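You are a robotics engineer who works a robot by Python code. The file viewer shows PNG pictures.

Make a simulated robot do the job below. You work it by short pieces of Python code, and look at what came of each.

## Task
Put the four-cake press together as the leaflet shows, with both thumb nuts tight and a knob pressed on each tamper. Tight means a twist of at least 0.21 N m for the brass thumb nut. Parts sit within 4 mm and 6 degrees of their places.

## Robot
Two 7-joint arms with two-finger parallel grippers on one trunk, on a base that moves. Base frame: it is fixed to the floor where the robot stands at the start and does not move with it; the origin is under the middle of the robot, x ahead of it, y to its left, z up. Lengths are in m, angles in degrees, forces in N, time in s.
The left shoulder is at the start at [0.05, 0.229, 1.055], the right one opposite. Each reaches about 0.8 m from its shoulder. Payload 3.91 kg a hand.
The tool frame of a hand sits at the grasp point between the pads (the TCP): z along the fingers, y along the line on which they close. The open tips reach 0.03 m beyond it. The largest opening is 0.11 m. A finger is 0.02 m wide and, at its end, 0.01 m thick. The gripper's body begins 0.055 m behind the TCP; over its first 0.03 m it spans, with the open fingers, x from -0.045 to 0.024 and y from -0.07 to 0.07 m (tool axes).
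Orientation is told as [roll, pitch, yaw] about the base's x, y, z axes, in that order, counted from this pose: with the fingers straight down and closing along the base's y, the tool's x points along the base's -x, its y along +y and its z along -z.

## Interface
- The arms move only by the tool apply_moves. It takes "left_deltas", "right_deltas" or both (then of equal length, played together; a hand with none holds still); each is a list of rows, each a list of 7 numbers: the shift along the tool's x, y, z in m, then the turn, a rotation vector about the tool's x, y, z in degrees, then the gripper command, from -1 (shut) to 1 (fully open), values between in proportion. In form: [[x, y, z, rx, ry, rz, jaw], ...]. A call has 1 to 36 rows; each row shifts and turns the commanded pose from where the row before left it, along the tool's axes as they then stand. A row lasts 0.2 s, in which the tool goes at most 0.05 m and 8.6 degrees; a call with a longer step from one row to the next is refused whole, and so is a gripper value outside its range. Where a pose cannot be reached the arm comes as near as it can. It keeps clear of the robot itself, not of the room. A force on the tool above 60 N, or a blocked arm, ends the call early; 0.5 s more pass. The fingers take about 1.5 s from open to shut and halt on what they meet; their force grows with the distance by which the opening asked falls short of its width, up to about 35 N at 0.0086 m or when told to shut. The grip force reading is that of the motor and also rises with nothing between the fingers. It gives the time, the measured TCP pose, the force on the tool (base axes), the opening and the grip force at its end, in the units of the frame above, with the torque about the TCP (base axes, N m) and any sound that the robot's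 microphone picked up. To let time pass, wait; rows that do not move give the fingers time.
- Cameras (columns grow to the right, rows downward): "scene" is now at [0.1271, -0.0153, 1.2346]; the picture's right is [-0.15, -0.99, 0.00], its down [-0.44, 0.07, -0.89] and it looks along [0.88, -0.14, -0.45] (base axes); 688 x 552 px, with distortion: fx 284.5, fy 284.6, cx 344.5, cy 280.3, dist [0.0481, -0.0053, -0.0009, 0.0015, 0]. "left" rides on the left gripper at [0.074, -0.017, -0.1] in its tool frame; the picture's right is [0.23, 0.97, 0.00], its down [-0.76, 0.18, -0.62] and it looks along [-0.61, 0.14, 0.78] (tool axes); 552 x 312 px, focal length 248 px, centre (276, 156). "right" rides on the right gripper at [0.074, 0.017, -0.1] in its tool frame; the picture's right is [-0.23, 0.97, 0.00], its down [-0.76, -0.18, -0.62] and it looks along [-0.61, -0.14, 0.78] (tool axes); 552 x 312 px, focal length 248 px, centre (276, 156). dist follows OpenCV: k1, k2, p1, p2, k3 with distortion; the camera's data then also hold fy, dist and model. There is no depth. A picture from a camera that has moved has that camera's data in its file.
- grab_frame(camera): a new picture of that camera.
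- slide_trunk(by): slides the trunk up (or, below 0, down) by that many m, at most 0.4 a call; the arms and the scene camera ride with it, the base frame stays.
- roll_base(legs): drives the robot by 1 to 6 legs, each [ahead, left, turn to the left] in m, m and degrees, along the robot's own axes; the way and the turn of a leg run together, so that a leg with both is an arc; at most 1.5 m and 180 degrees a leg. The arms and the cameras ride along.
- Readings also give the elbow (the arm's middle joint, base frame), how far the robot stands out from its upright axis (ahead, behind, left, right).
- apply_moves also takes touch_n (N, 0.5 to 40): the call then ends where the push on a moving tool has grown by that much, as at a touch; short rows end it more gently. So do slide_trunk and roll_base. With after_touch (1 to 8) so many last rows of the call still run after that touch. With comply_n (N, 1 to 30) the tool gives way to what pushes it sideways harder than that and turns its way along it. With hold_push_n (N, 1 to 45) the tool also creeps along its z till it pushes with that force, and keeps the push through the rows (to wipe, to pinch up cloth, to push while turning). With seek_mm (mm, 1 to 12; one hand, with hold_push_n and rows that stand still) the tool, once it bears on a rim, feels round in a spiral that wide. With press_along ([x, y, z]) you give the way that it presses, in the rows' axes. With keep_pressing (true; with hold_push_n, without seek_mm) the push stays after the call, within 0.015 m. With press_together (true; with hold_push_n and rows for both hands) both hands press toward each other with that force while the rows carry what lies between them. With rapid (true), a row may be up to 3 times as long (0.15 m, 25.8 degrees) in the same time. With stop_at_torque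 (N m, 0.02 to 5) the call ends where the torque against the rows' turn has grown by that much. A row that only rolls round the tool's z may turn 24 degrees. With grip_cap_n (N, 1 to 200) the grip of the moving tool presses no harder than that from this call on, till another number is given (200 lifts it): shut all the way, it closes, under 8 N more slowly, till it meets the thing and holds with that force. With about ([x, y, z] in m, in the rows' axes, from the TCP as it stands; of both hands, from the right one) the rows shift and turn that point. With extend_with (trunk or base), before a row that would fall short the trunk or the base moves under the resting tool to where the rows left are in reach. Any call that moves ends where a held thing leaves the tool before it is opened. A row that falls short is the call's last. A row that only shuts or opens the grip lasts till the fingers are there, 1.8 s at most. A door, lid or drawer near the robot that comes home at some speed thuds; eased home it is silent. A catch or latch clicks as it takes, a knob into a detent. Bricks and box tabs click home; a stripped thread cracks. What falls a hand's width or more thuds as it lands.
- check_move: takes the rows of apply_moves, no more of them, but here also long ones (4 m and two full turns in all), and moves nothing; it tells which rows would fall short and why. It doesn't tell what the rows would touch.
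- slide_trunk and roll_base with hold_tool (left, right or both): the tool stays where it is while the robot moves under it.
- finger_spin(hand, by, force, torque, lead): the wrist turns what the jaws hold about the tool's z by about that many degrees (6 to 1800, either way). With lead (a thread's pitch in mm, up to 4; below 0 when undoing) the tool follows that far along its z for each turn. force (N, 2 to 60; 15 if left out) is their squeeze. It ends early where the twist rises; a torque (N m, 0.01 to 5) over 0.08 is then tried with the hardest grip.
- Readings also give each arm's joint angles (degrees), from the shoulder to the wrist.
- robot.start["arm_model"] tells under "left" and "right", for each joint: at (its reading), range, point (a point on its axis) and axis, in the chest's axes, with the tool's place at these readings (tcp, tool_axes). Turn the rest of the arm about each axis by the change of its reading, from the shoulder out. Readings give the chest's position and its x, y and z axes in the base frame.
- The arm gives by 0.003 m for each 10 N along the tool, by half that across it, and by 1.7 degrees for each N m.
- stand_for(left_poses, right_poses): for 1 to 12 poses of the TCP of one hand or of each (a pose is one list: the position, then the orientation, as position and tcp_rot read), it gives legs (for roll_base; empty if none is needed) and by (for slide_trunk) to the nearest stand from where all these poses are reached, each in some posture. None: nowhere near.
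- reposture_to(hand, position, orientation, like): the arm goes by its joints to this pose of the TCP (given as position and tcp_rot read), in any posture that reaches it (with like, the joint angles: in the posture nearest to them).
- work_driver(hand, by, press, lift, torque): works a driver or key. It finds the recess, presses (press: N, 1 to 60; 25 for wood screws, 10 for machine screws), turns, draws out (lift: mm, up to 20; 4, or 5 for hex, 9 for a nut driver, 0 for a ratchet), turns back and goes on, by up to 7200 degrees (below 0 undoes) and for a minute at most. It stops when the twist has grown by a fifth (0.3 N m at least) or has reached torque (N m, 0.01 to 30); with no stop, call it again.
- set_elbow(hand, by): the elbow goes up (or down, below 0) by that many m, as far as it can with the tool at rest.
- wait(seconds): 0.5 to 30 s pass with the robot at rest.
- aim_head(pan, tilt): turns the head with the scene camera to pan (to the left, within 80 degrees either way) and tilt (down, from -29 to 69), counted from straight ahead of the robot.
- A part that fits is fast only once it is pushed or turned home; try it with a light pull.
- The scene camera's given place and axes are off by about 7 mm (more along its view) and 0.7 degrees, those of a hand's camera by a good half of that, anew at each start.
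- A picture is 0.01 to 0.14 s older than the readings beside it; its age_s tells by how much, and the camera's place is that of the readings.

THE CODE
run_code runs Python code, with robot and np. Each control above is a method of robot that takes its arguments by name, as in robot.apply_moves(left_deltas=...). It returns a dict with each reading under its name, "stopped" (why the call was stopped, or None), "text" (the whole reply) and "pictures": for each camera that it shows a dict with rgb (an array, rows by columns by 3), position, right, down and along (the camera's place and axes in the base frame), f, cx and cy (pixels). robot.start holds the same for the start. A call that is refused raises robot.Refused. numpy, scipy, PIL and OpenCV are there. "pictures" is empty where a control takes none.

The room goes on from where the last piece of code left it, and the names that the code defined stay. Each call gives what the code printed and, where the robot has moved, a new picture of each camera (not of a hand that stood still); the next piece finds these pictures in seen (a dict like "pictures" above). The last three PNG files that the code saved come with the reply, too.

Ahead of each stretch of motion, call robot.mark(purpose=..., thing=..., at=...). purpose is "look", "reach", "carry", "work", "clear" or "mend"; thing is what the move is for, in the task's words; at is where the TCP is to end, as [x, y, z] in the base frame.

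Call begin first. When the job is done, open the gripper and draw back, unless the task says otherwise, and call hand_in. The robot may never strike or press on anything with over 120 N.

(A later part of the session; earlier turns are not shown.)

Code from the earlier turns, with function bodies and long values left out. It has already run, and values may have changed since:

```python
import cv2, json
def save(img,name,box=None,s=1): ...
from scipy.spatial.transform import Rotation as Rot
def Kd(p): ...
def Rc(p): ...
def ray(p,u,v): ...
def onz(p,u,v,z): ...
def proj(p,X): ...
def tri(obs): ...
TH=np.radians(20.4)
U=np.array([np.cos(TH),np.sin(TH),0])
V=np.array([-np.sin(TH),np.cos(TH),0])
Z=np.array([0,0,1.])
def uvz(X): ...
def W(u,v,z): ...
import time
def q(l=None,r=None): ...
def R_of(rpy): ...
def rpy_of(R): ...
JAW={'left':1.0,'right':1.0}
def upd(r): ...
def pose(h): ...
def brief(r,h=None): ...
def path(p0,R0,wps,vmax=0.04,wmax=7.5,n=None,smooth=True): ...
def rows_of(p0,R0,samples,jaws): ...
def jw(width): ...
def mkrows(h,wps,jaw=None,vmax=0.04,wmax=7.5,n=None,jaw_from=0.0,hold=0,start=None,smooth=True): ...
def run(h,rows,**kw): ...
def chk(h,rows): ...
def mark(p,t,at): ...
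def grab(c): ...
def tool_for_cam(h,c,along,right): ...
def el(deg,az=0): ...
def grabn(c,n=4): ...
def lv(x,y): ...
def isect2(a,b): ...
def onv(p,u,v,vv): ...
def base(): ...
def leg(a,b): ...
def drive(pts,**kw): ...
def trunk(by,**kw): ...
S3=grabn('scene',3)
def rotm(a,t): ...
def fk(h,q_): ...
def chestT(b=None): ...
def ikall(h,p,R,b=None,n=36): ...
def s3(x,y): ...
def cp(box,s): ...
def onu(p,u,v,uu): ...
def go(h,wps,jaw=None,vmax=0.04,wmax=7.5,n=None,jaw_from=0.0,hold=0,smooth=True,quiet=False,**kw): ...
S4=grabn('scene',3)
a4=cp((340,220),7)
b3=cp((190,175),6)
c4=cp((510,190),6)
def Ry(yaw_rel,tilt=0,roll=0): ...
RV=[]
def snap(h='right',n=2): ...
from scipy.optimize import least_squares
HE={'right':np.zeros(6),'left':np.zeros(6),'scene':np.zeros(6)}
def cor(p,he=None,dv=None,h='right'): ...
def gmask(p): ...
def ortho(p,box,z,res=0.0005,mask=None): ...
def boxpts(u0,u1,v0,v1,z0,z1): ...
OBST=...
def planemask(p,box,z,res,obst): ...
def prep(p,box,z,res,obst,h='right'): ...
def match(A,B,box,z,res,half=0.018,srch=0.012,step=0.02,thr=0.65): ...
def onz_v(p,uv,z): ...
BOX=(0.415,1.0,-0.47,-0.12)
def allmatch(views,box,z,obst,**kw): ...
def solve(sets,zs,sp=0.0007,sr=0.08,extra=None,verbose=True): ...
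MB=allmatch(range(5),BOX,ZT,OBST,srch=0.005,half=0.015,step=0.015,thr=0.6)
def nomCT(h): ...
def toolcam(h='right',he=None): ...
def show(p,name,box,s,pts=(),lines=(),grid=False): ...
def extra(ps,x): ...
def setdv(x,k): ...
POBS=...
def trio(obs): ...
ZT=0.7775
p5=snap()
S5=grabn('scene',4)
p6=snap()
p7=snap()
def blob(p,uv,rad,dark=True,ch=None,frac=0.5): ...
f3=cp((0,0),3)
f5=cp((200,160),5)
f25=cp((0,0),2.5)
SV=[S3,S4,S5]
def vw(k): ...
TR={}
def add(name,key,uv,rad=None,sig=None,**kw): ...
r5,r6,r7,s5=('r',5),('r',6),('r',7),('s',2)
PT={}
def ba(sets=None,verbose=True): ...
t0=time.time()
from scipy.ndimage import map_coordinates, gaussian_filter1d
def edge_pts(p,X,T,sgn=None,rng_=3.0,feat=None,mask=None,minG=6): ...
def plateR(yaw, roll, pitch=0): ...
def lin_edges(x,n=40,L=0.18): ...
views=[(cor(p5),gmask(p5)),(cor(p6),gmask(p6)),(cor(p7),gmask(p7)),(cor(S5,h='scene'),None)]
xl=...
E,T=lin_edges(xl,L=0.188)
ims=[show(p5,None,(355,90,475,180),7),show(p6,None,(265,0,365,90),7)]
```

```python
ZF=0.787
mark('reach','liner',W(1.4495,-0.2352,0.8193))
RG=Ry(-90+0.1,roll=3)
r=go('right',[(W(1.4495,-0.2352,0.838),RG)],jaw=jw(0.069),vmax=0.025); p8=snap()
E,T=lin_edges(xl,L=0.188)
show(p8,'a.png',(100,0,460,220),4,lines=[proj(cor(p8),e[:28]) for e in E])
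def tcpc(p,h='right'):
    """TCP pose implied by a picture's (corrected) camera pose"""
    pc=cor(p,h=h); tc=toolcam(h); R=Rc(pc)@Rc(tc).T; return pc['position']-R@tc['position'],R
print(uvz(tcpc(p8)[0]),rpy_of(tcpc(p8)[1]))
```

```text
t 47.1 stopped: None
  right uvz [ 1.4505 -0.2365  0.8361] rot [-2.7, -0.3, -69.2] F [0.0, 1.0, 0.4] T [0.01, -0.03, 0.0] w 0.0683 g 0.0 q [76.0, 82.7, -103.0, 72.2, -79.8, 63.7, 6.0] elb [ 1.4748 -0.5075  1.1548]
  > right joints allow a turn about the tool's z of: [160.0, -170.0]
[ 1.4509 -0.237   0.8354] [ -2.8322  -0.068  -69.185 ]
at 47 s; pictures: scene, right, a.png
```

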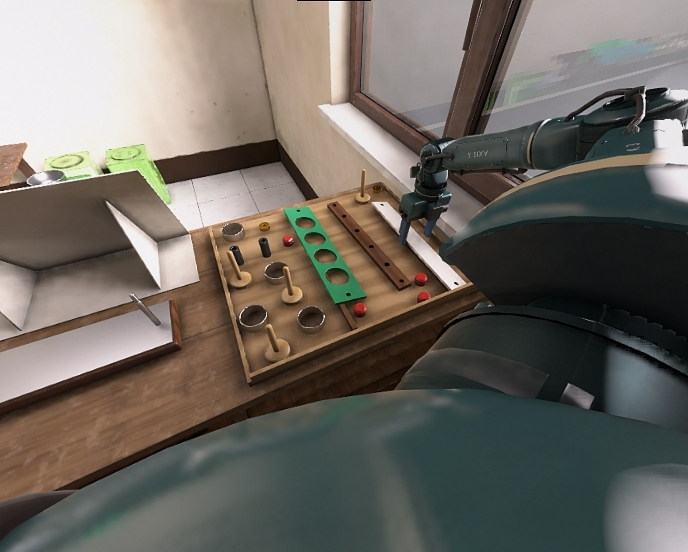

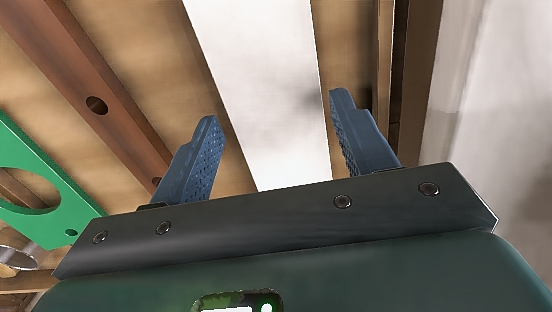

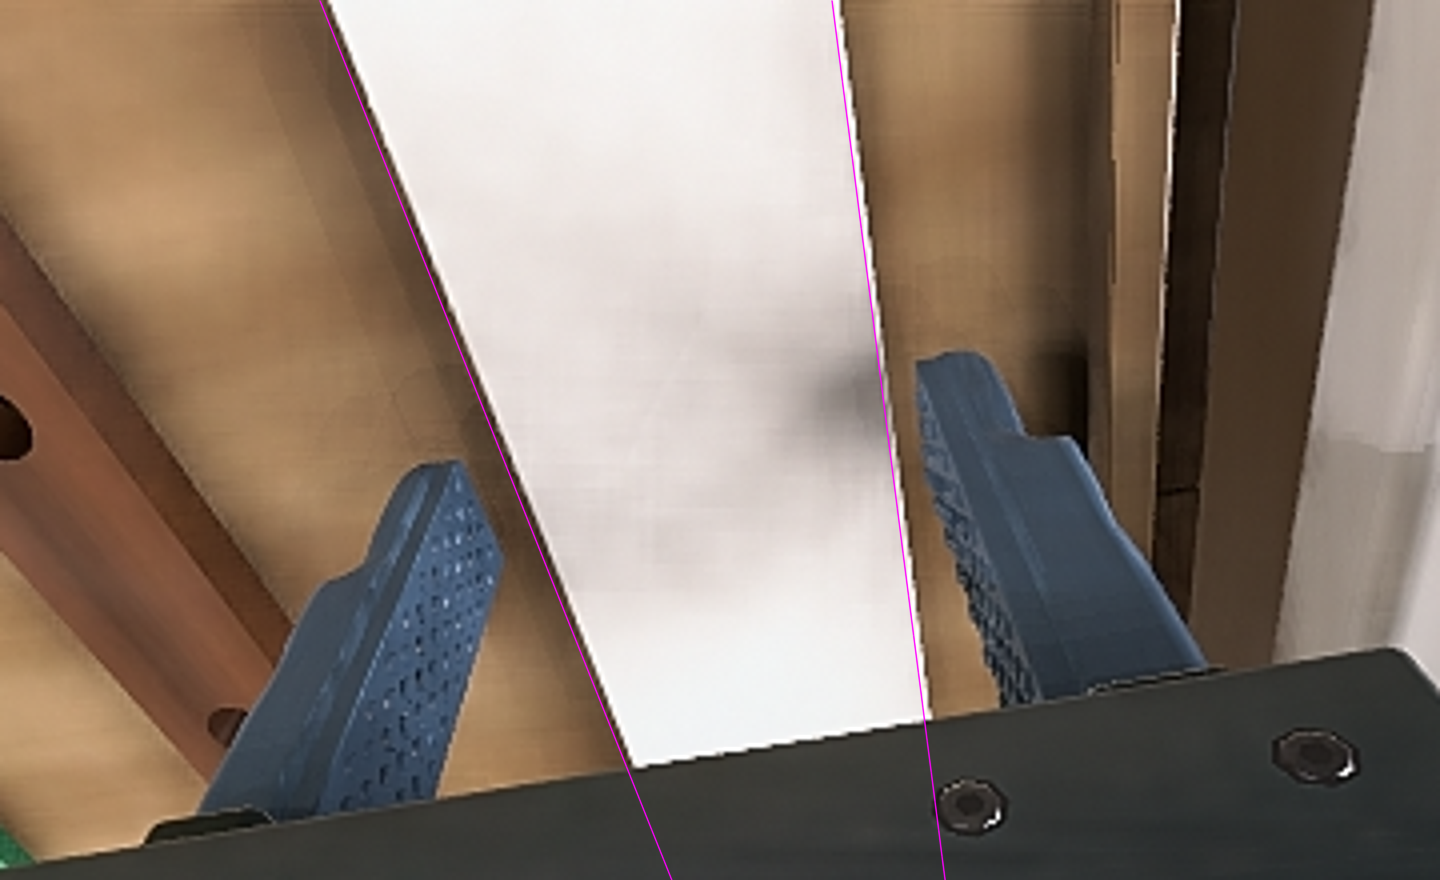

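```python
def localize(p,pts=(),edges=(),h='right',sp=0.0008,sr=0.1,verbose=True):
    """pts: (X,uv,sig); edges: (X array, uv array, normals, sig)"""
    def f(d):
        pc=cor(p,dv=d,h=h); r=[d[:3]/sp,d[3:]/np.radians(sr)]
        for X,uv,sg in pts: r.append((proj(pc,X)[0]-uv)/sg)
        for X,uv,nn,sg in edges: r.append(((proj(pc,X)-uv)*nn).sum(1)/sg)
        return np.concatenate(r)
    s=least_squares(f,np.zeros(6),x_scale=0.001,loss='soft_l1',f_scale=2); p['dv']=s.x
    if verbose: print('loc',uvz(s.x[:3])*1000,np.degrees(s.x[3:]),'cost',round(s.cost,1),'tcp',uvz(tcpc(p,h)[0]),rpy_of(tcpc(p,h)[1]))
def auto(p,name,rad,ch=0,sig=0.5):
    X=W(*PT[name]); uv=proj(cor(p),X)[0]; return X,np.array(blob(p,blob(p,uv,rad,ch=ch),rad,ch=ch)),sig
ed=[]
for e in E:
    i,uv,nn=edge_pts(cor(p8),e,T,feat=lambda a:a[...,2],mask=gmask(p8),rng_=4); ed.append((e[i],uv,nn,1.0))
localize(p8,[auto(p8,'bar4',17),auto(p8,'g5',10,1)],ed)
def rel(h,d,Rnew=None,n=1,jaw=None,hold=0,cur=None):
    """rows for a world shift d (uvz) and an optional world rotation Rnew (applied on the left)"""
    p0,R0=pose(h); sm=[]
    rv=np.zeros(3) if Rnew is None else Rot.from_matrix(Rnew).as_rotvec()
    for k in range(1,n+1): sm.append((p0+W(*d)*k/n,Rot.from_rotvec(rv*k/n).as_matrix()@R0))
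    sm+=[sm[-1]]*hold
    return rows_of(p0,R0,sm,JAW[h] if jaw is None else jaw)
c=uvz(tcpc(p8)[0]); tgt=np.array([1.4493,-0.2352,0.8193])
d=tgt-c; print(d)
rows=rel('right',(d[0],d[1],-0.007),n=2)+rel('right',(0,0,-0.016),n=10)
r=run('right',rows,touch_n=2.0); brief(r,'right')
```

```text
loc [-1.1434  1.6941  0.0772] [0.0094 0.0098 0.0069] cost 65.2 tcp [ 1.4498 -0.2353  0.8354] [ -2.8381  -0.0557 -69.1781]
[-0.0005  0.0001 -0.0161]
t 49.5 stopped: stopped in row 10 (right hand): the force on the tool changed by as much as was asked; the commanded pose now lies on the row's line, as far along as the tool got
  right uvz [ 1.4481 -0.2358  0.8192] rot [-2.9, -0.4, -69.3] F [-0.1, -0.2, 0.3] T [0.02, -0.02, -0.01] w 0.0683 g 0.2 q [77.4, 80.5, -108.1, 69.6, -77.1, 60.9, 4.7] elb [ 1.4718 -0.4977  1.1521]
  > right joints allow a turn about the tool's z of: [160.0, -170.0]
  > stopped in row 10 (right hand): the force on the tool changed by as much as was asked; the commanded pose now lies on the row's line, as far along as the tool got
at 50 s; pictures: scene, right
```

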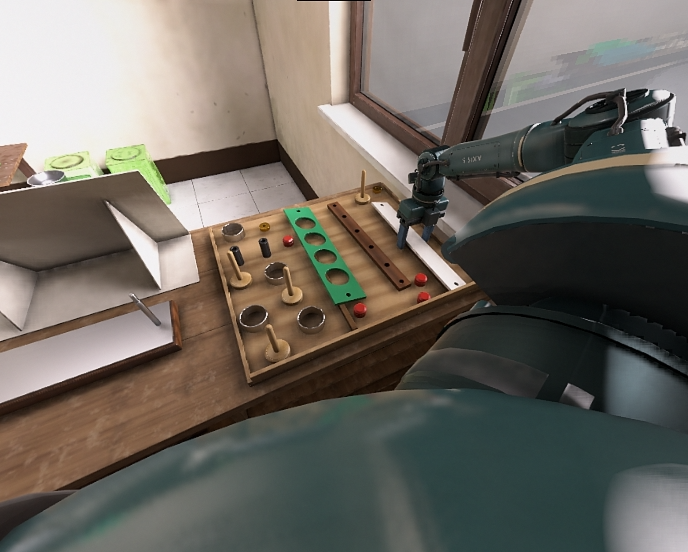

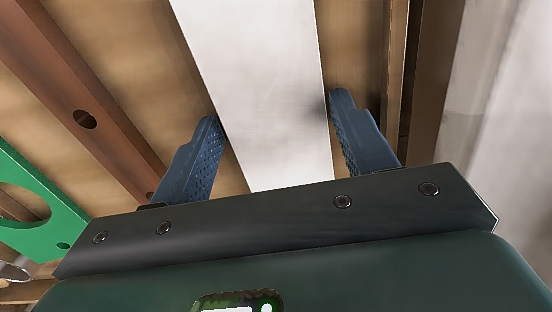

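```python
p9=snap()
ed=[]
for e in E:
    i,uv,nn=edge_pts(cor(p9),e,T,feat=lambda a:a[...,2],mask=gmask(p9),rng_=4); ed.append((e[i],uv,nn,1.0))
localize(p9,[auto(p9,'bar4',18),auto(p9,'g5',10,1)],ed)
r=run('right',[[0,0,0,0,0,0,-1]],grip_cap_n=18); brief(r,'right')
p10=snap()
localize(p10,[auto(p10,'bar4',18),auto(p10,'g5',10,1)])
save(np.hstack([show(p9,None,(150,0,410,200),3.5),show(p10,None,(150,0,410,200),3.5)]),'a.png')
```

```text
loc [-0.5471  1.729   0.0959] [ 0.0268 -0.0131  0.0188] cost 31.9 tcp [ 1.4489 -0.2344  0.8198] [ -3.0594  -0.4013 -69.2821]
t 50.5 stopped: None
  right uvz [ 1.4484 -0.2359  0.8192] rot [-3.3, -0.3, -69.2] F [-0.7, -0.5, 0.0] T [0.04, -0.05, -0.07] w 0.059 g 15.6 q [77.3, 80.6, -108.0, 69.7, -76.9, 60.7, 4.6] elb [ 1.4718 -0.4977  1.1521]
  > right joints allow a turn about the tool's z of: [160.0, -170.0]
loc [-1.3279  1.3746 -1.0119] [ 0.023  -0.0032  0.0731] cost 49.8 tcp [ 1.4474 -0.2346  0.8194] [ -3.1144  -0.2322 -69.2324]
at 51 s; pictures: scene, right, a.png
```

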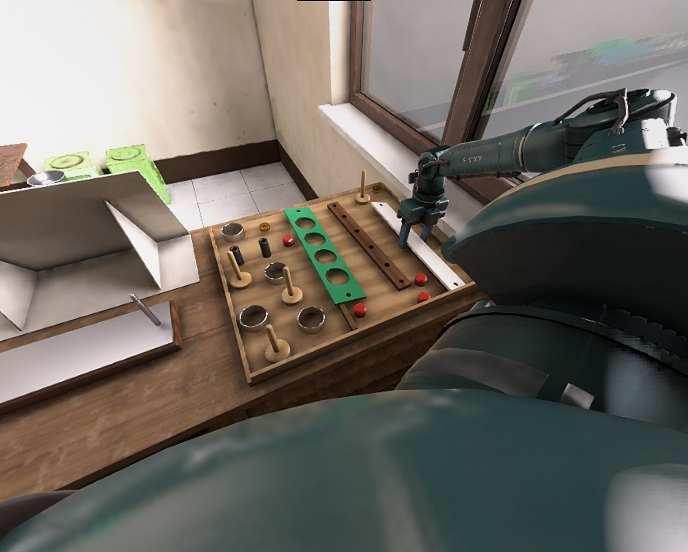

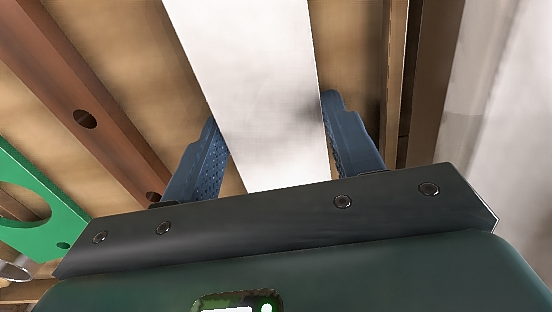

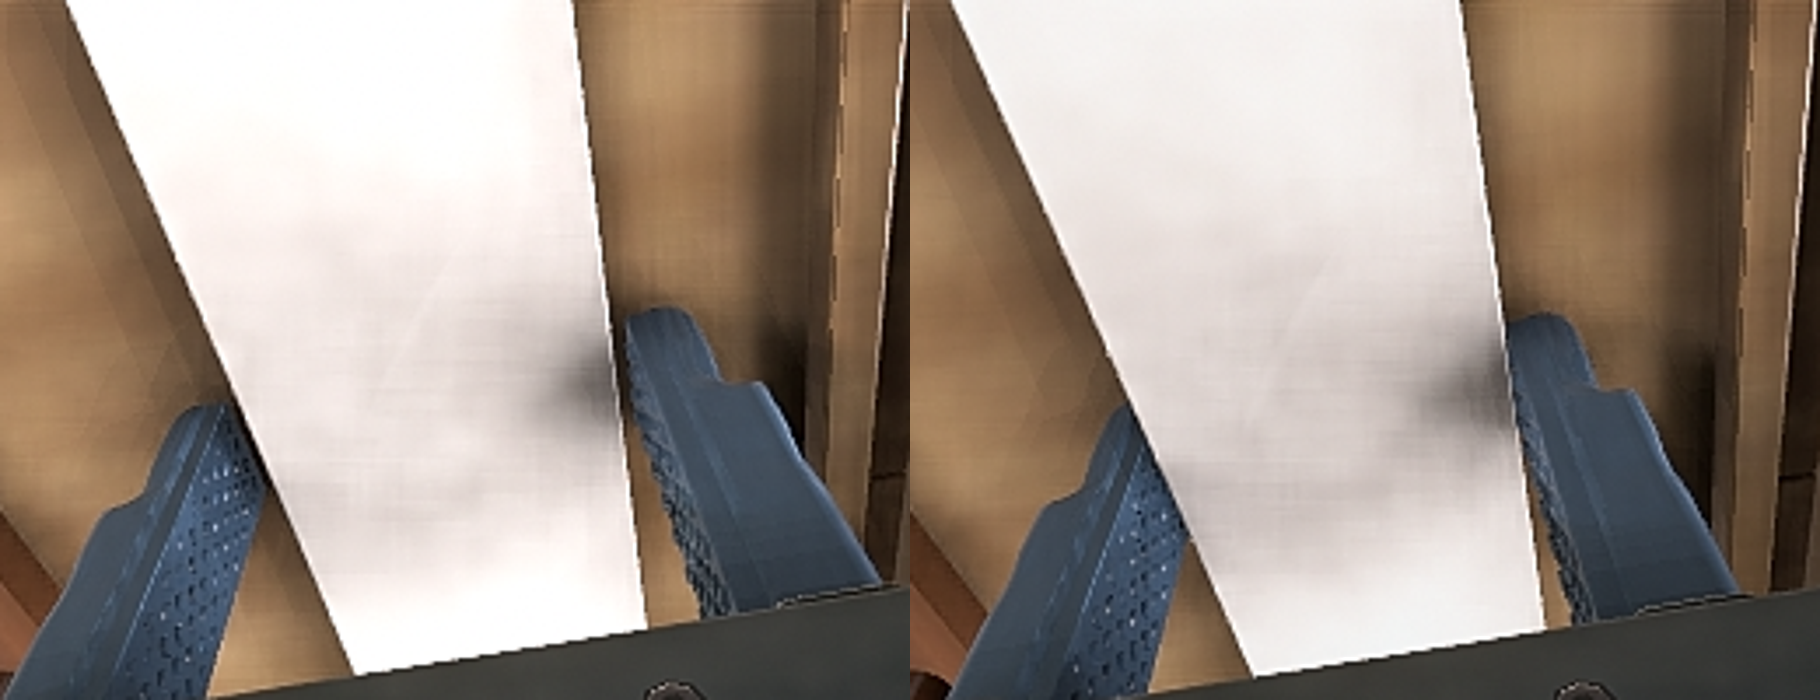

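```python
mark('carry','liner',W(0.657,-0.2446,0.842))
r=run('right',rel('right',(0,0,0.004),n=1)+rel('right',(0,0,0.036),n=3)); brief(r,'right')
p11=snap(); S6=grabn('scene',3)
def held_fit(p,x0,L,feat,xr=(-0.04,0.055),free=None,w_sig=0.0002,extra_=None,verbose=True):
    """plate top face in the tool frame: x=[y,z,yaw,roll,pitch,width]"""
    tc=dict(toolcam()); tc['rgb']=p['rgb']
    def ed(x):
        R=rotm([0,0,1],np.radians(x[2]))@rotm([0,1,0],np.radians(x[4]))@rotm([1,0,0],np.radians(x[3])); s=np.linspace(*xr,40)[:,None]
        return [np.array([0,x[0],x[1]])+s*R[:,0]+sg*x[5]/2*R[:,1] for sg in(1,-1)],np.tile(R[:,0],(40,1))
    x=np.array(x0,float); sig=np.array([0.0005,0.001,1.0,1.0,0.5,w_sig])
    for it in range(3):
        E,T=ed(x); ob=[]
        for e in(0,1):
            i,uv,nn=edge_pts(tc,E[e],T,feat=feat,rng_=6 if it==0 else 2.5); ob.append((i,uv,nn))
        f=lambda y:np.r_[np.concatenate([((proj(tc,ed(y)[0][e][ob[e][0]])-ob[e][1])*ob[e][2]).sum(1)/0.5 for e in(0,1)]),(y-x0)/sig]
        s=least_squares(f,x,x_scale=sig,loss='soft_l1'); x=s.x
    if verbose: print('held y,z mm',x[:2]*1000,'yaw,roll,pitch',x[2:5],'w',x[5],'cost',round(s.cost,1),[len(o[0]) for o in ob],'sd',np.sqrt(np.diag(np.linalg.inv(s.jac.T@s.jac))))
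    return x,[proj(tc,e) for e in ed(x)[0]]
x0=np.array([0.0005,0.0205,0,12.4,0,0.0601])
for p in(p9,p10,p11): hx,Ls=held_fit(p,x0,0.188,lambda a:a[...,2])
show(p11,'a.png',(150,0,410,200),4,lines=Ls); save(S6,'b.png',(340,160,500,310),6)
```

```text
t 51.7 stopped: None
  right uvz [ 1.4491 -0.2361  0.8606] rot [-3.2, -0.3, -69.4] F [0.2, 0.8, -1.0] T [0.02, 0.0, -0.02] w 0.059 g 16.1 q [81.4, 84.2, -104.7, 73.6, -80.4, 67.5, 6.4] elb [ 1.481  -0.5108  1.1603]
  > right joints allow a turn about the tool's z of: [160.0, -170.0]
held y,z mm [ 2.5121 21.0177] yaw,roll,pitch [ 0.0681 12.1779  0.4065] w 0.060083895605932996 cost 5.4 [39, 40] sd [0.0002 0.0004 0.0791 1.0295 0.2649 0.0002]
held y,z mm [ 0.0511 20.7113] yaw,roll,pitch [-0.1431 12.6183  0.285 ] w 0.06006434999754019 cost 2.7 [40, 40] sd [0.0002 0.0004 0.0783 1.0134 0.253  0.0002]
held y,z mm [ 0.0567 20.7267] yaw,roll,pitch [-0.119  12.6188  0.2524] w 0.06006326881697834 cost 6.7 [40, 40] sd [0.0002 0.0004 0.0809 1.0132 0.2557 0.0002]
at 52 s; pictures: scene, right, a.png, b.png
```

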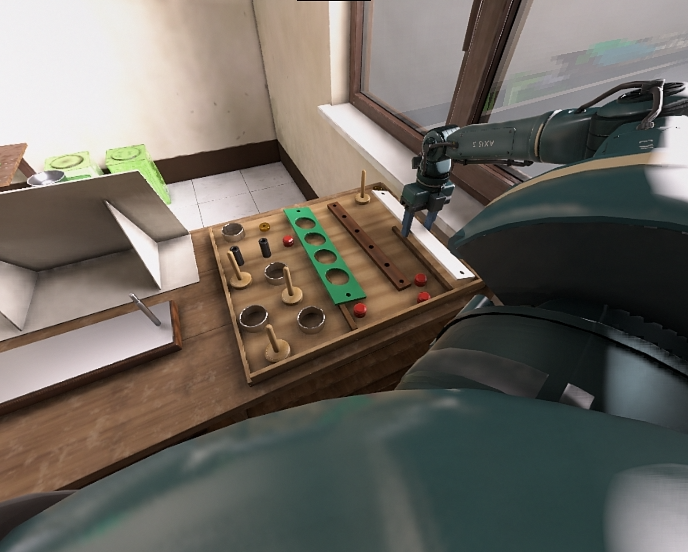

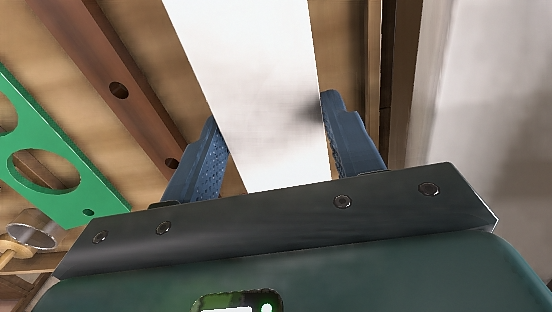

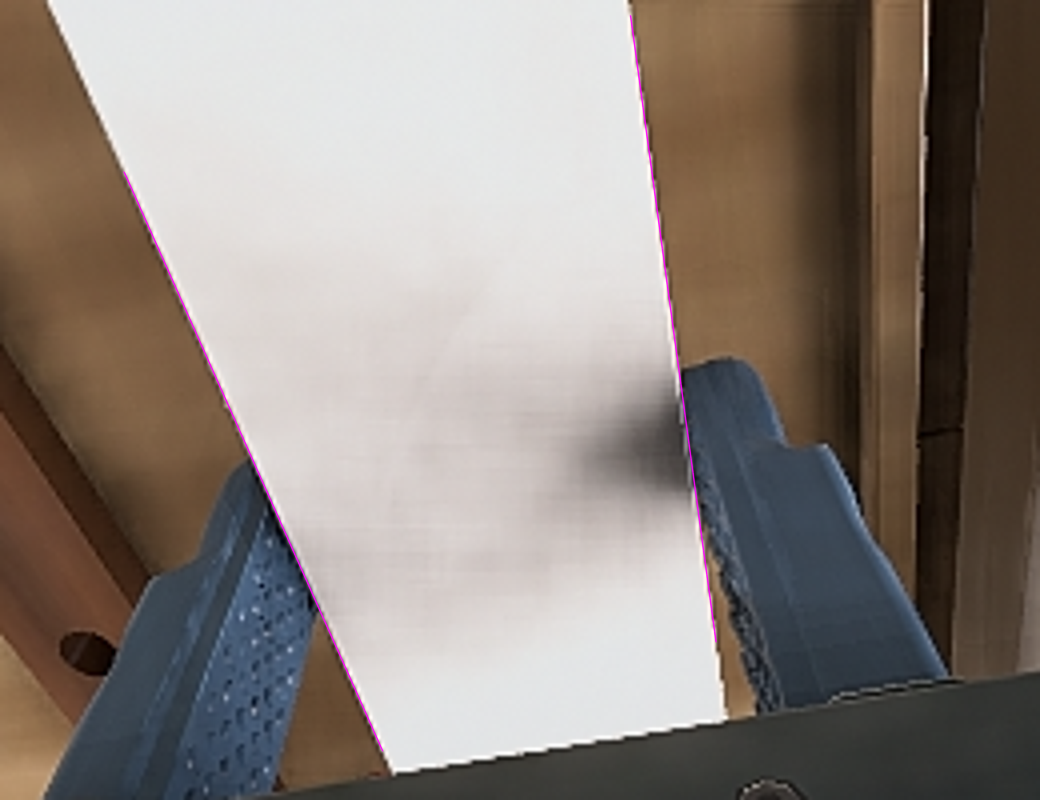

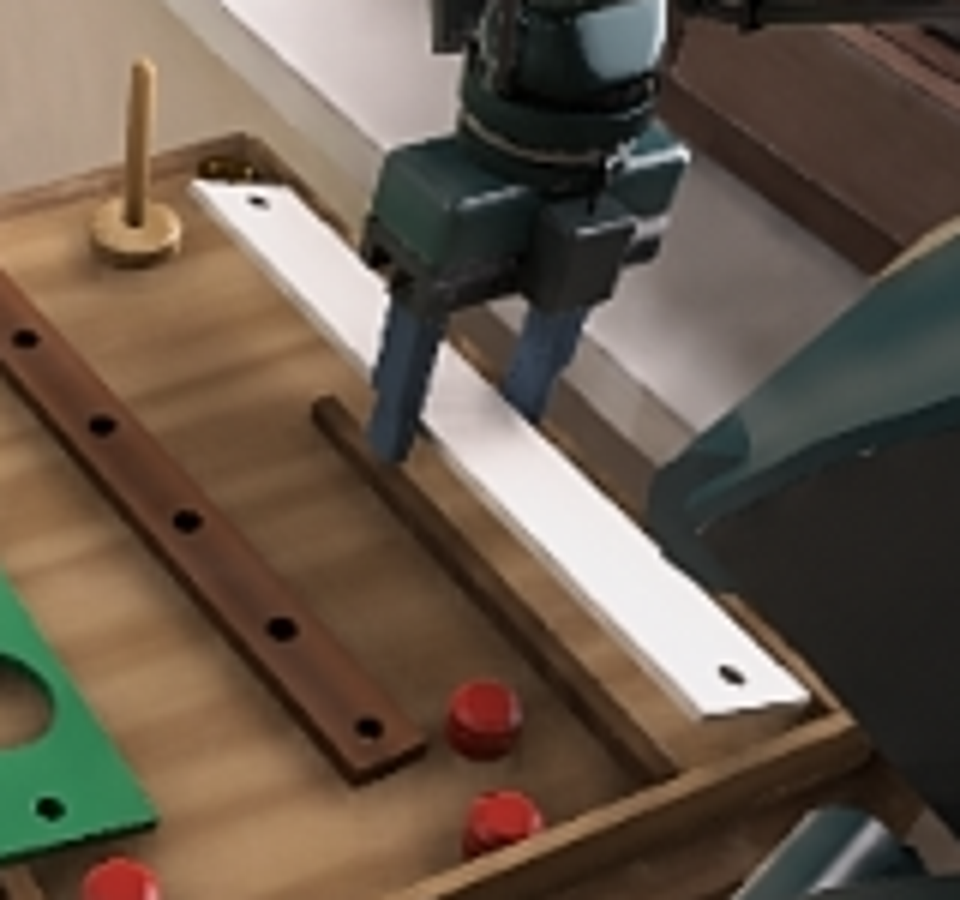

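```python
def Rpt(x): return rotm([0,0,1],np.radians(x[2]))@rotm([0,1,0],np.radians(x[4]))@rotm([1,0,0],np.radians(x[3]))
HX=hx.copy(); HX[4]=0.2
PYAW=np.degrees(np.arctan2(*(PT['tipB']-PT['tipA'])[[1,0]])); PC=(PT['tipA']+PT['tipB'])/2; print(PYAW,PC)
def plate_pose(c,yaw,hx,x_off=0.0):
    R=Ry(yaw)@Rpt(hx).T; return W(*c)-R@np.array([x_off,hx[0],hx[1]]),R
for b in [(0.79,-0.775,135,1.174)]:
    for nm,(p_,R_) in dict(hover=plate_pose((PC[0],PC[1],0.92),PYAW,HX),down=plate_pose((PC[0],PC[1],0.83),PYAW,HX)).items():
        o,d=ikall('right',p_,R_,b,15); print(nm,round(d,3))
        for a in o:
            if a[0][5]>0: print('  ',a[0].round(),round(a[1]),uvz(a[2]))
r=go('right',[(W(1.44,-0.245,0.93),Ry(-88,roll=0)),(W(1.328,-0.367,0.98),Ry(-50,roll=-12.6))],vmax=0.035,wmax=6)
r=drive([(0.79,-0.778,135)])
robot.aim_head(pan=-35,tilt=45)
```

```text
0.34650230780619223 [ 0.6569 -0.2446  0.9073]
hover 0.39
   [ 121.   44. -140.  108.  -90.   60.   13.] 7 [ 0.915  -0.2853  1.279 ]
   [ 106.   52. -120.  108.  -98.   73.   12.] 27 [ 0.9406 -0.2717  1.2222]
   [  91.   55. -100.  108. -105.   83.   10.] 32 [ 0.9525 -0.2691  1.1733]
   [  75.   55.  -80.  108. -111.   92.    7.] 23 [ 0.9566 -0.2732  1.1271]
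   [  59.   52.  -60.  108. -119.  101.    2.] 14 [ 0.9533 -0.2845  1.078 ]
   [  45.   44.  -40.  108. -130.  112.   -5.] 3 [ 0.9378 -0.3082  1.0209]
down 0.411
   [ 107.   41. -140.  103. -100.   53.   19.] 7 [ 0.8868 -0.2732  1.2281]
   [  93.   49. -120.  103. -108.   65.   15.] 27 [ 0.9217 -0.2671  1.1752]
   [  78.   53. -100.  103. -115.   75.   11.] 40 [ 0.9419 -0.2715  1.1282]
   [  63.   53.  -80.  103. -121.   84.    7.] 31 [ 0.9532 -0.2828  1.0833]
   [  48.   49.  -60.  103. -129.   92.    1.] 23 [ 0.9569 -0.3024  1.0359]
   [  34.   41.  -40.  103. -140.  101.   -8.] 14 [ 0.9489 -0.3355  0.9821]
   [  24.   26.  -20.  103. -158.  110.  -24.] 5 [ 0.9167 -0.3924  0.9246]
   [ 24. -19.  20. 103. 148. 106. -73.] 4 [ 0.7542 -0.5463  0.911 ]
t 54.2 stopped: None
  right uvz [ 1.3271 -0.3675  0.9795] rot [12.5, -0.1, -29.8] F [0.0, 0.2, -0.6] T [0.02, -0.01, 0.02] w 0.059 g 15.7 q [88.0, 102.4, -89.7, 132.4, -103.1, 90.8, 9.9] elb [ 1.5107 -0.6037  1.1743]
  > right joints allow a turn about the tool's z of: [160.0, -180.0]
t 56.5 stopped: None
  left uvz [ 0.2324 -0.5967  1.1798] rot [0.0, -28.2, 103.4] F [-0.5, 1.0, -0.8] T [0.02, 0.0, 0.0] w 0.1102 g 0.1 q [141.3, -19.9, 132.2, 88.7, 69.3, 82.6, 78.6] elb [ 0.5165 -0.6981  1.3946]
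  right uvz [ 0.9    -0.2623  0.9791] rot [12.3, -0.2, -4.4] F [0.6, 0.3, -1.3] T [0.0, 0.0, 0.01] w 0.059 g 15.3 q [88.0, 102.3, -89.7, 132.3, -103.0, 90.8, 10.0] elb [ 1.1662 -0.3953  1.1718]
base [  0.7896  -0.7777 134.9597   1.1725] [1.011, -0.4559, 155.4] [0.586, 0.295, 0.393, 0.597]
at 58 s; pictures: scene, right, left
```

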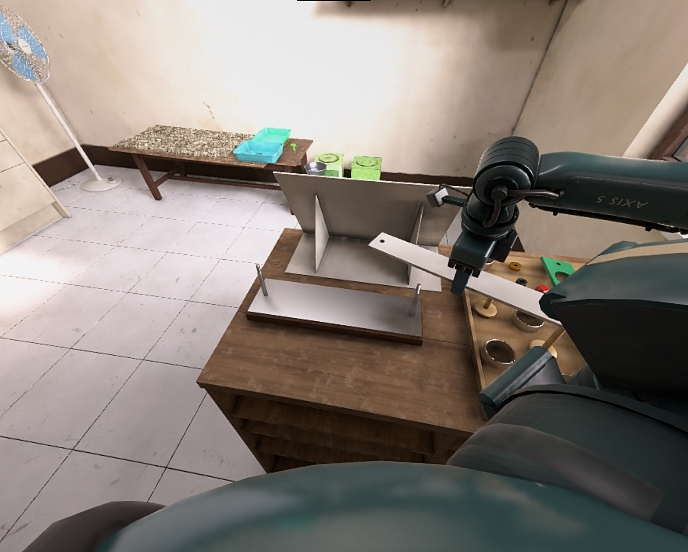

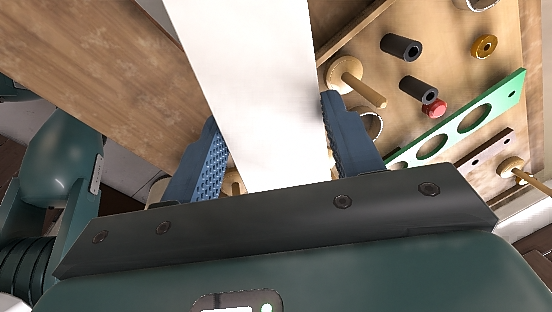

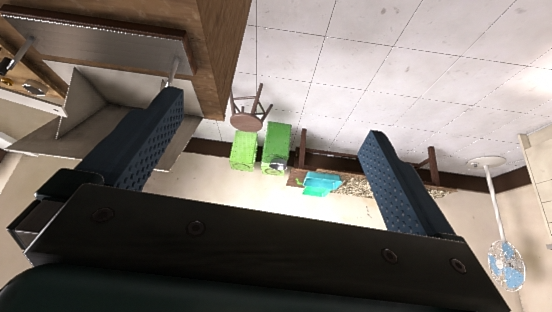

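```python
S7=grabn('scene',4); p12=snap()
ph,Rh=plate_pose((PC[0],PC[1],0.919),PYAW,HX,-0.0003)
r=go('right',[(ph+W(0.06,-0.003,0.035),Ry(-4,roll=-12.6)),(ph,Rh)],vmax=0.03,wmax=6)
p13=snap(); S8=grabn('scene',4)
def maploc(p,refs=(0,1,2,3,4),box=BOX,obst=None,verbose=True,sp=0.001,sr=0.12):
    obst=OBST if obst is None else obst
    for it in range(2):
        A=prep(p,box,ZT,0.0005,obst); pts=[]
        for i in refs:
            if i not in REFP: REFP[i]=prep(RV[i],box,ZT,0.0005,OBST)
            m=match(REFP[i],A,box,ZT,0.0005,half=0.014,srch=0.005,step=0.016,thr=0.6)
            if len(m): pts.append((onz_v(REFP[i][0],m[:,:2],ZT),m[:,2:]))
        if not pts: print('no match'); return
        X=np.vstack([a for a,b in pts]); uv=np.vstack([b for a,b in pts])
        f=lambda d:np.r_[d[:3]/sp,d[3:]/np.radians(sr),((onz_v(cor(p,dv=d),uv,ZT)-X)[:,:2]/0.0006).ravel()]
        s=least_squares(f,np.zeros(6),x_scale=0.001,loss='soft_l1'); p['dv']=s.x
    if verbose: print('maploc n',len(X),'rms mm',round(float(np.sqrt(np.mean(s.fun[6:]**2))*0.6),2),'dv',(uvz(s.x[:3])*1000).round(2),np.degrees(s.x[3:]).round(2),'sd',(np.sqrt(np.diag(np.linalg.inv(s.jac.T@s.jac)))[:3]*1000).round(2),'tcp',uvz(tcpc(p)[0]))
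REFP={}
def heldmask(p,poly):
    m=np.full(p['rgb'].shape[:2],255,np.uint8); cv2.fillPoly(m,[np.array(poly)],0)
    cv2.fillPoly(m,[np.array([(0,312),(45,275),(85,208),(490,155),(504,222),(552,290),(552,312)])],0); p['mask']=m
heldmask(p13,[(155,0),(320,0),(325,85),(345,88),(392,170),(150,205),(200,115)])
maploc(p13)
hx,Ls=held_fit(p13,x0,0.188,lambda a:a[...,2])
def holes(p,hx,x_off,half=0.172):
    t,R=tcpc(p); Rp=R@Rpt(hx); c=t+R@np.array([x_off,hx[0],hx[1]]); return uvz(c+half*Rp[:,0]),uvz(c-half*Rp[:,0])
ha,hb=holes(p13,hx,-0.0003); print('A',(ha-PT['tipA'])*1000,'B',(hb-PT['tipB'])*1000)
save(np.vstack([show(S7,None,(235,235,455,345),7),show(S8,None,(235,235,455,345),7)]),'a.png')
```

```text
t 60.4 stopped: None
  right uvz [ 0.6555 -0.2487  0.9402] rot [12.8, -0.3, 20.5] F [-0.1, 0.7, -0.8] T [0.02, 0.0, 0.0] w 0.059 g 15.6 q [82.3, 55.5, -89.6, 107.6, -108.6, 87.7, 7.8] elb [ 0.9535 -0.2733  1.1504]
  > right joints allow a turn about the tool's z of: [170.0, -180.0]
maploc n 121 rms mm 0.14 dv [ 0.27 -0.28  0.38] [ 0.05 -0.07 -0.08] sd [0.36 0.35 0.47] tcp [ 0.6552 -0.2499  0.9397]
held y,z mm [-0.2209 18.697 ] yaw,roll,pitch [ 0.1872 12.5347 -3.1145] w 0.06015411873091624 cost 59.7 [40, 39] sd [0.0002 0.0006 0.0915 1.0052 0.5458 0.0002]
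A [-0.9429  1.8151  4.2403] B [-1.6328 -4.455  23.9774]
at 60 s; pictures: scene, right, a.png
```

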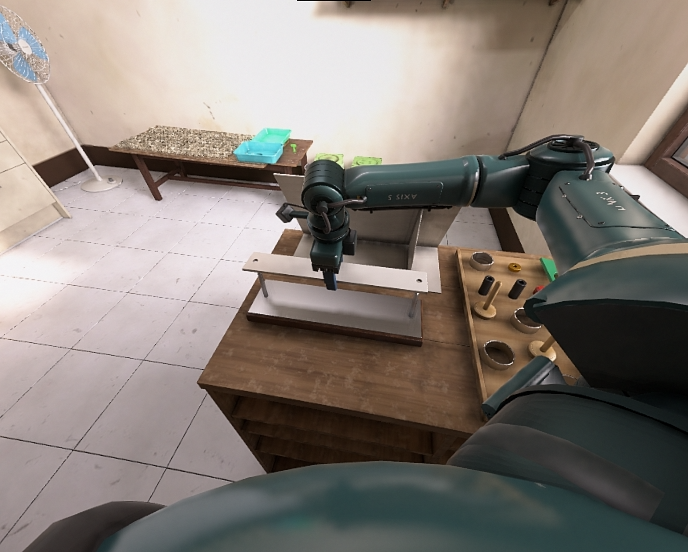

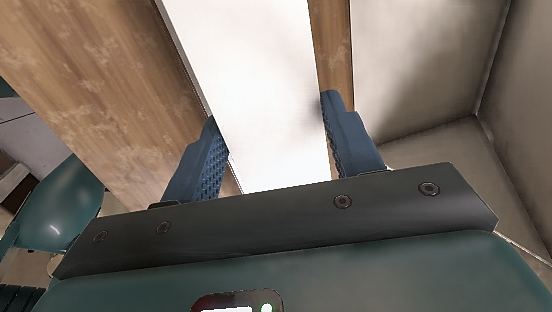

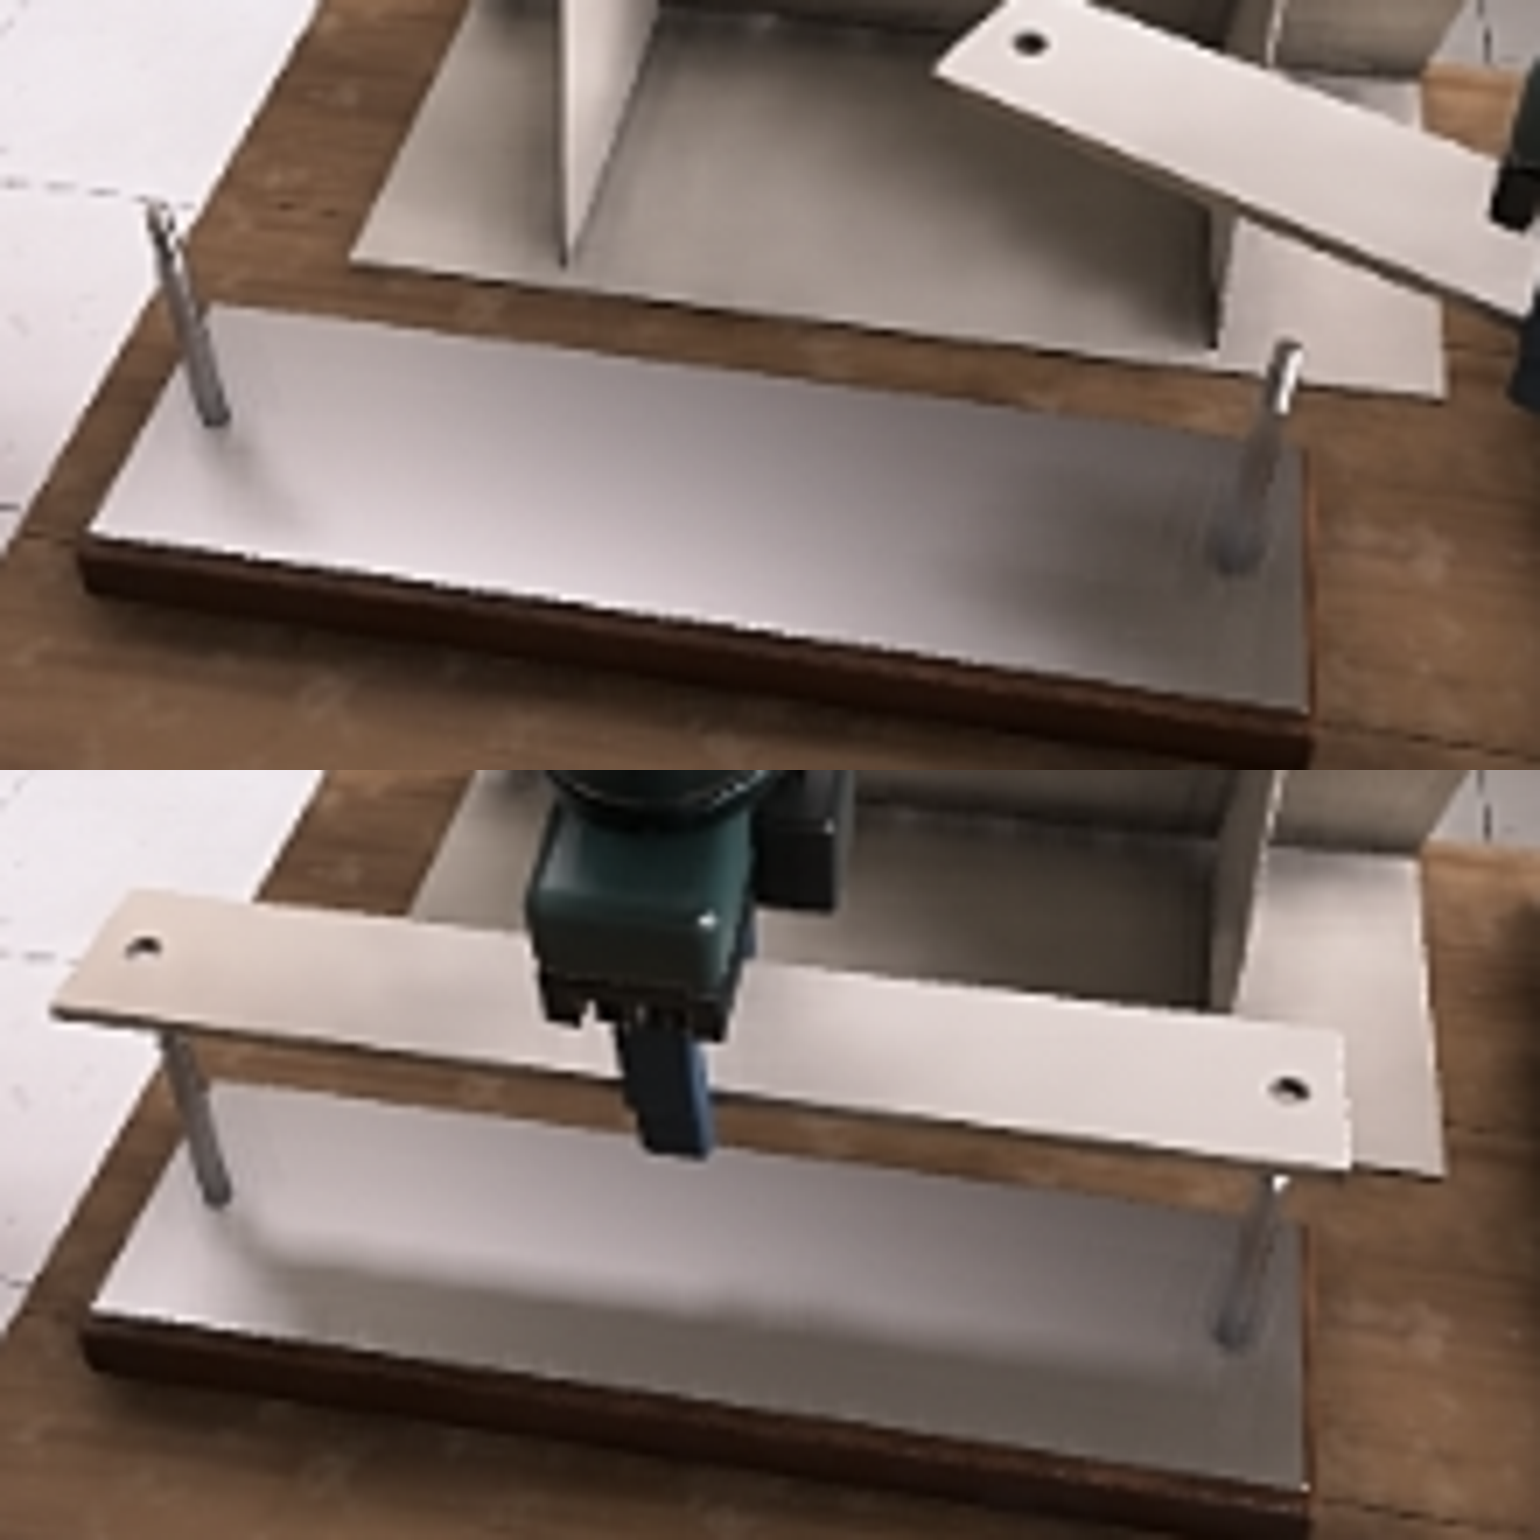

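```python
hx,Ls=held_fit(p12,x0,0.188,lambda a:a[...,2],xr=(-0.04,0.03))
hx,Ls=held_fit(p11,x0,0.188,lambda a:a[...,2])
ha,hb=holes(p13,HX,-0.0003); print('A',(ha-PT['tipA'])*1000,'B',(hb-PT['tipB'])*1000)
def sceneloc(p,poly=None,verbose=True,obst=None):
    obst=OBST if obst is None else obst
    p['mask']=np.full(p['rgb'].shape[:2],255,np.uint8)
    for po in (poly or []): cv2.fillPoly(p['mask'],[np.array(po)],0)
    res=0.001
    def prep2(q_,h,ob):
        pc=cor(q_,h=h); im,m=ortho(pc,BOX,ZT,res,q_.get('mask',gmask(q_))); m=np.minimum(m,planemask(pc,BOX,ZT,res,ob))
        g=np.log(im[...,2].astype(np.float32)+im[...,1]+20); mf=(m>0).astype(np.float32)
        bl=lambda s:cv2.GaussianBlur(g*mf,(0,0),s)/(cv2.GaussianBlur(mf,(0,0),s)+1e-4)
        return pc,(bl((0.002 if h=='right' else 0.001)/res)-bl(0.007/res))*mf,m
    refs=[prep2(RV[i],'right',OBST) for i in range(5)]
    for it in range(2):
        A=prep2(p,'scene',obst); X=[];uv=[]
        for rf in refs:
            m=match(rf,A,BOX,ZT,res,half=0.022,srch=0.008,step=0.02,thr=0.55)
            if len(m): X.append(onz_v(rf[0],m[:,:2],ZT)); uv.append(m[:,2:])
        X=np.vstack(X);uv=np.vstack(uv)
        f=lambda d:np.r_[d[:3]/0.002,d[3:]/np.radians(0.2),((onz_v(cor(p,dv=d,h='scene'),uv,ZT)-X)[:,:2]/0.001).ravel()]
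        s=least_squares(f,np.zeros(6),x_scale=0.001,loss='soft_l1'); p['dv']=s.x
    if verbose: print('sceneloc n',len(X),'rms',round(float(np.sqrt(np.mean(s.fun[6:]**2))),2),(uvz(s.x[:3])*1000).round(2),np.degrees(s.x[3:]).round(2))
sceneloc(S7); sceneloc(S8)
s7,s8=cor(S7,h='scene'),cor(S8,h='scene')
ims=[]
for nm,hh in(('tipA',ha),('tipB',hb)):
    uv=proj(s8,W(*hh))[0]; b=blob(S8,uv,4.5,frac=0.35); X=uvz(onz(s8,*b,hh[2])); print(nm,'hole by scene',(X-hh)*1000)
    t=proj(s7,W(*PT[nm]))[0]; bx=(int(t[0])-12,int(t[1])-12,int(t[0])+12,int(t[1])+12)
    circ=lambda c,r_:np.array([W(c[0]+r_*np.cos(a),c[1]+r_*np.sin(a),c[2]) for a in np.linspace(0,2*np.pi,40)])
    ims+=[show(S7,None,bx,18,lines=[proj(s7,circ(PT[nm],0.004))]),show(S8,None,bx,18,lines=[proj(s8,circ(hh,0.0055))])]
save(np.hstack(ims),'a.png'); show(p13,'b.png',(140,0,400,200),4,lines=Ls)
```

```text
held y,z mm [ 0.0823 20.866 ] yaw,roll,pitch [-0.2577 12.6251  0.358 ] w 0.06005281735791746 cost 10.1 [40, 40] sd [0.0002 0.0004 0.1155 1.0145 0.355  0.0002]
held y,z mm [ 0.0567 20.7267] yaw,roll,pitch [-0.119  12.6188  0.2524] w 0.06006326881697834 cost 6.7 [40, 40] sd [0.0002 0.0004 0.0809 1.0132 0.2557 0.0002]
A [-1.2302 -0.5532 11.8193] B [-1.3291 -0.6515 12.561 ]
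sceneloc n 253 rms 0.21 [-0.52  0.55 -2.66] [ 0.1  -0.02  0.09]
sceneloc n 253 rms 0.22 [-0.82  0.72 -2.44] [ 0.09 -0.06  0.08]
tipA hole by scene [-1.0347  2.5628  0.    ]
tipB hole by scene [-0.4849  1.7598  0.    ]
at 60 s; pictures: a.png, b.png
```

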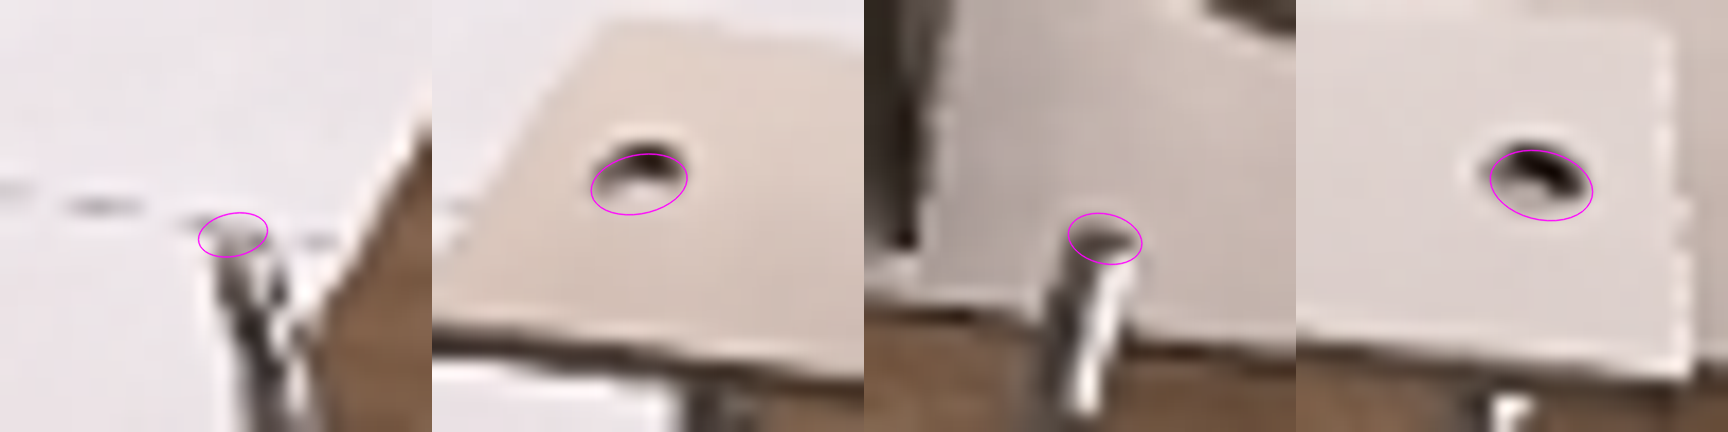

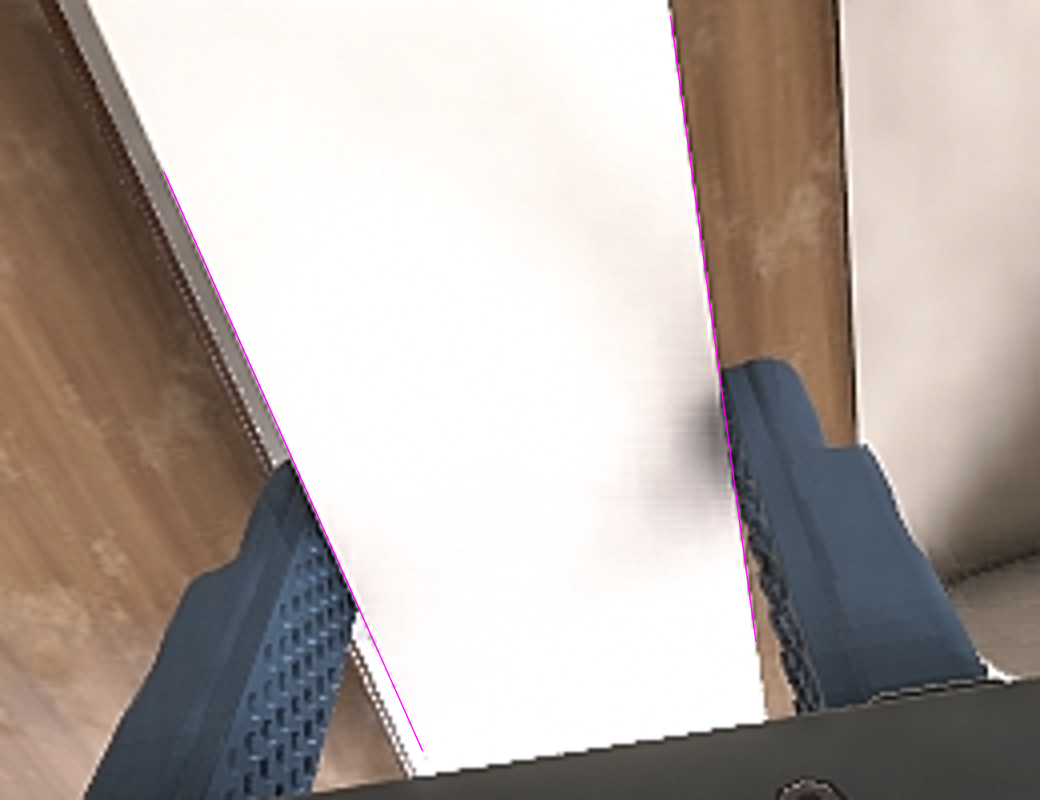

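```python
rows=rel('right',(0.0013,0.0006,-0.004),n=2)+rel('right',(0,0,-0.015),n=6)
r=run('right',rows,touch_n=1.5); brief(r,'right')
PM=[(140,0),(320,0),(325,85),(345,88),(392,170),(150,205),(200,115)]
p14=snap(); heldmask(p14,PM); maploc(p14)
ha,hb=holes(p14,HX,-0.0003); print('A',(ha-PT['tipA'])*1000,'B',(hb-PT['tipB'])*1000)
S9=grabn('scene',3); show(S9,'a.png',(235,235,455,345),7)
```

```text
t 62.5 stopped: None
  right uvz [ 0.6576 -0.2481  0.9219] rot [12.8, -0.4, 20.4] F [0.2, 0.2, -0.4] T [-0.03, 0.0, -0.03] w 0.059 g 15.6 q [84.0, 55.7, -93.6, 107.4, -108.5, 84.9, 8.3] elb [ 0.9541 -0.2721  1.1446]
  > right joints allow a turn about the tool's z of: [170.0, -180.0]
maploc n 114 rms mm 0.12 dv [-0.69 -0.08  0.95] [-0.01  0.02 -0.04] sd [0.31 0.31 0.46] tcp [ 0.6574 -0.2489  0.9216]
A [ 0.9634  0.4776 -6.2293] B [ 0.8652  0.2758 -5.5615]
at 63 s; pictures: scene, right, a.png
```

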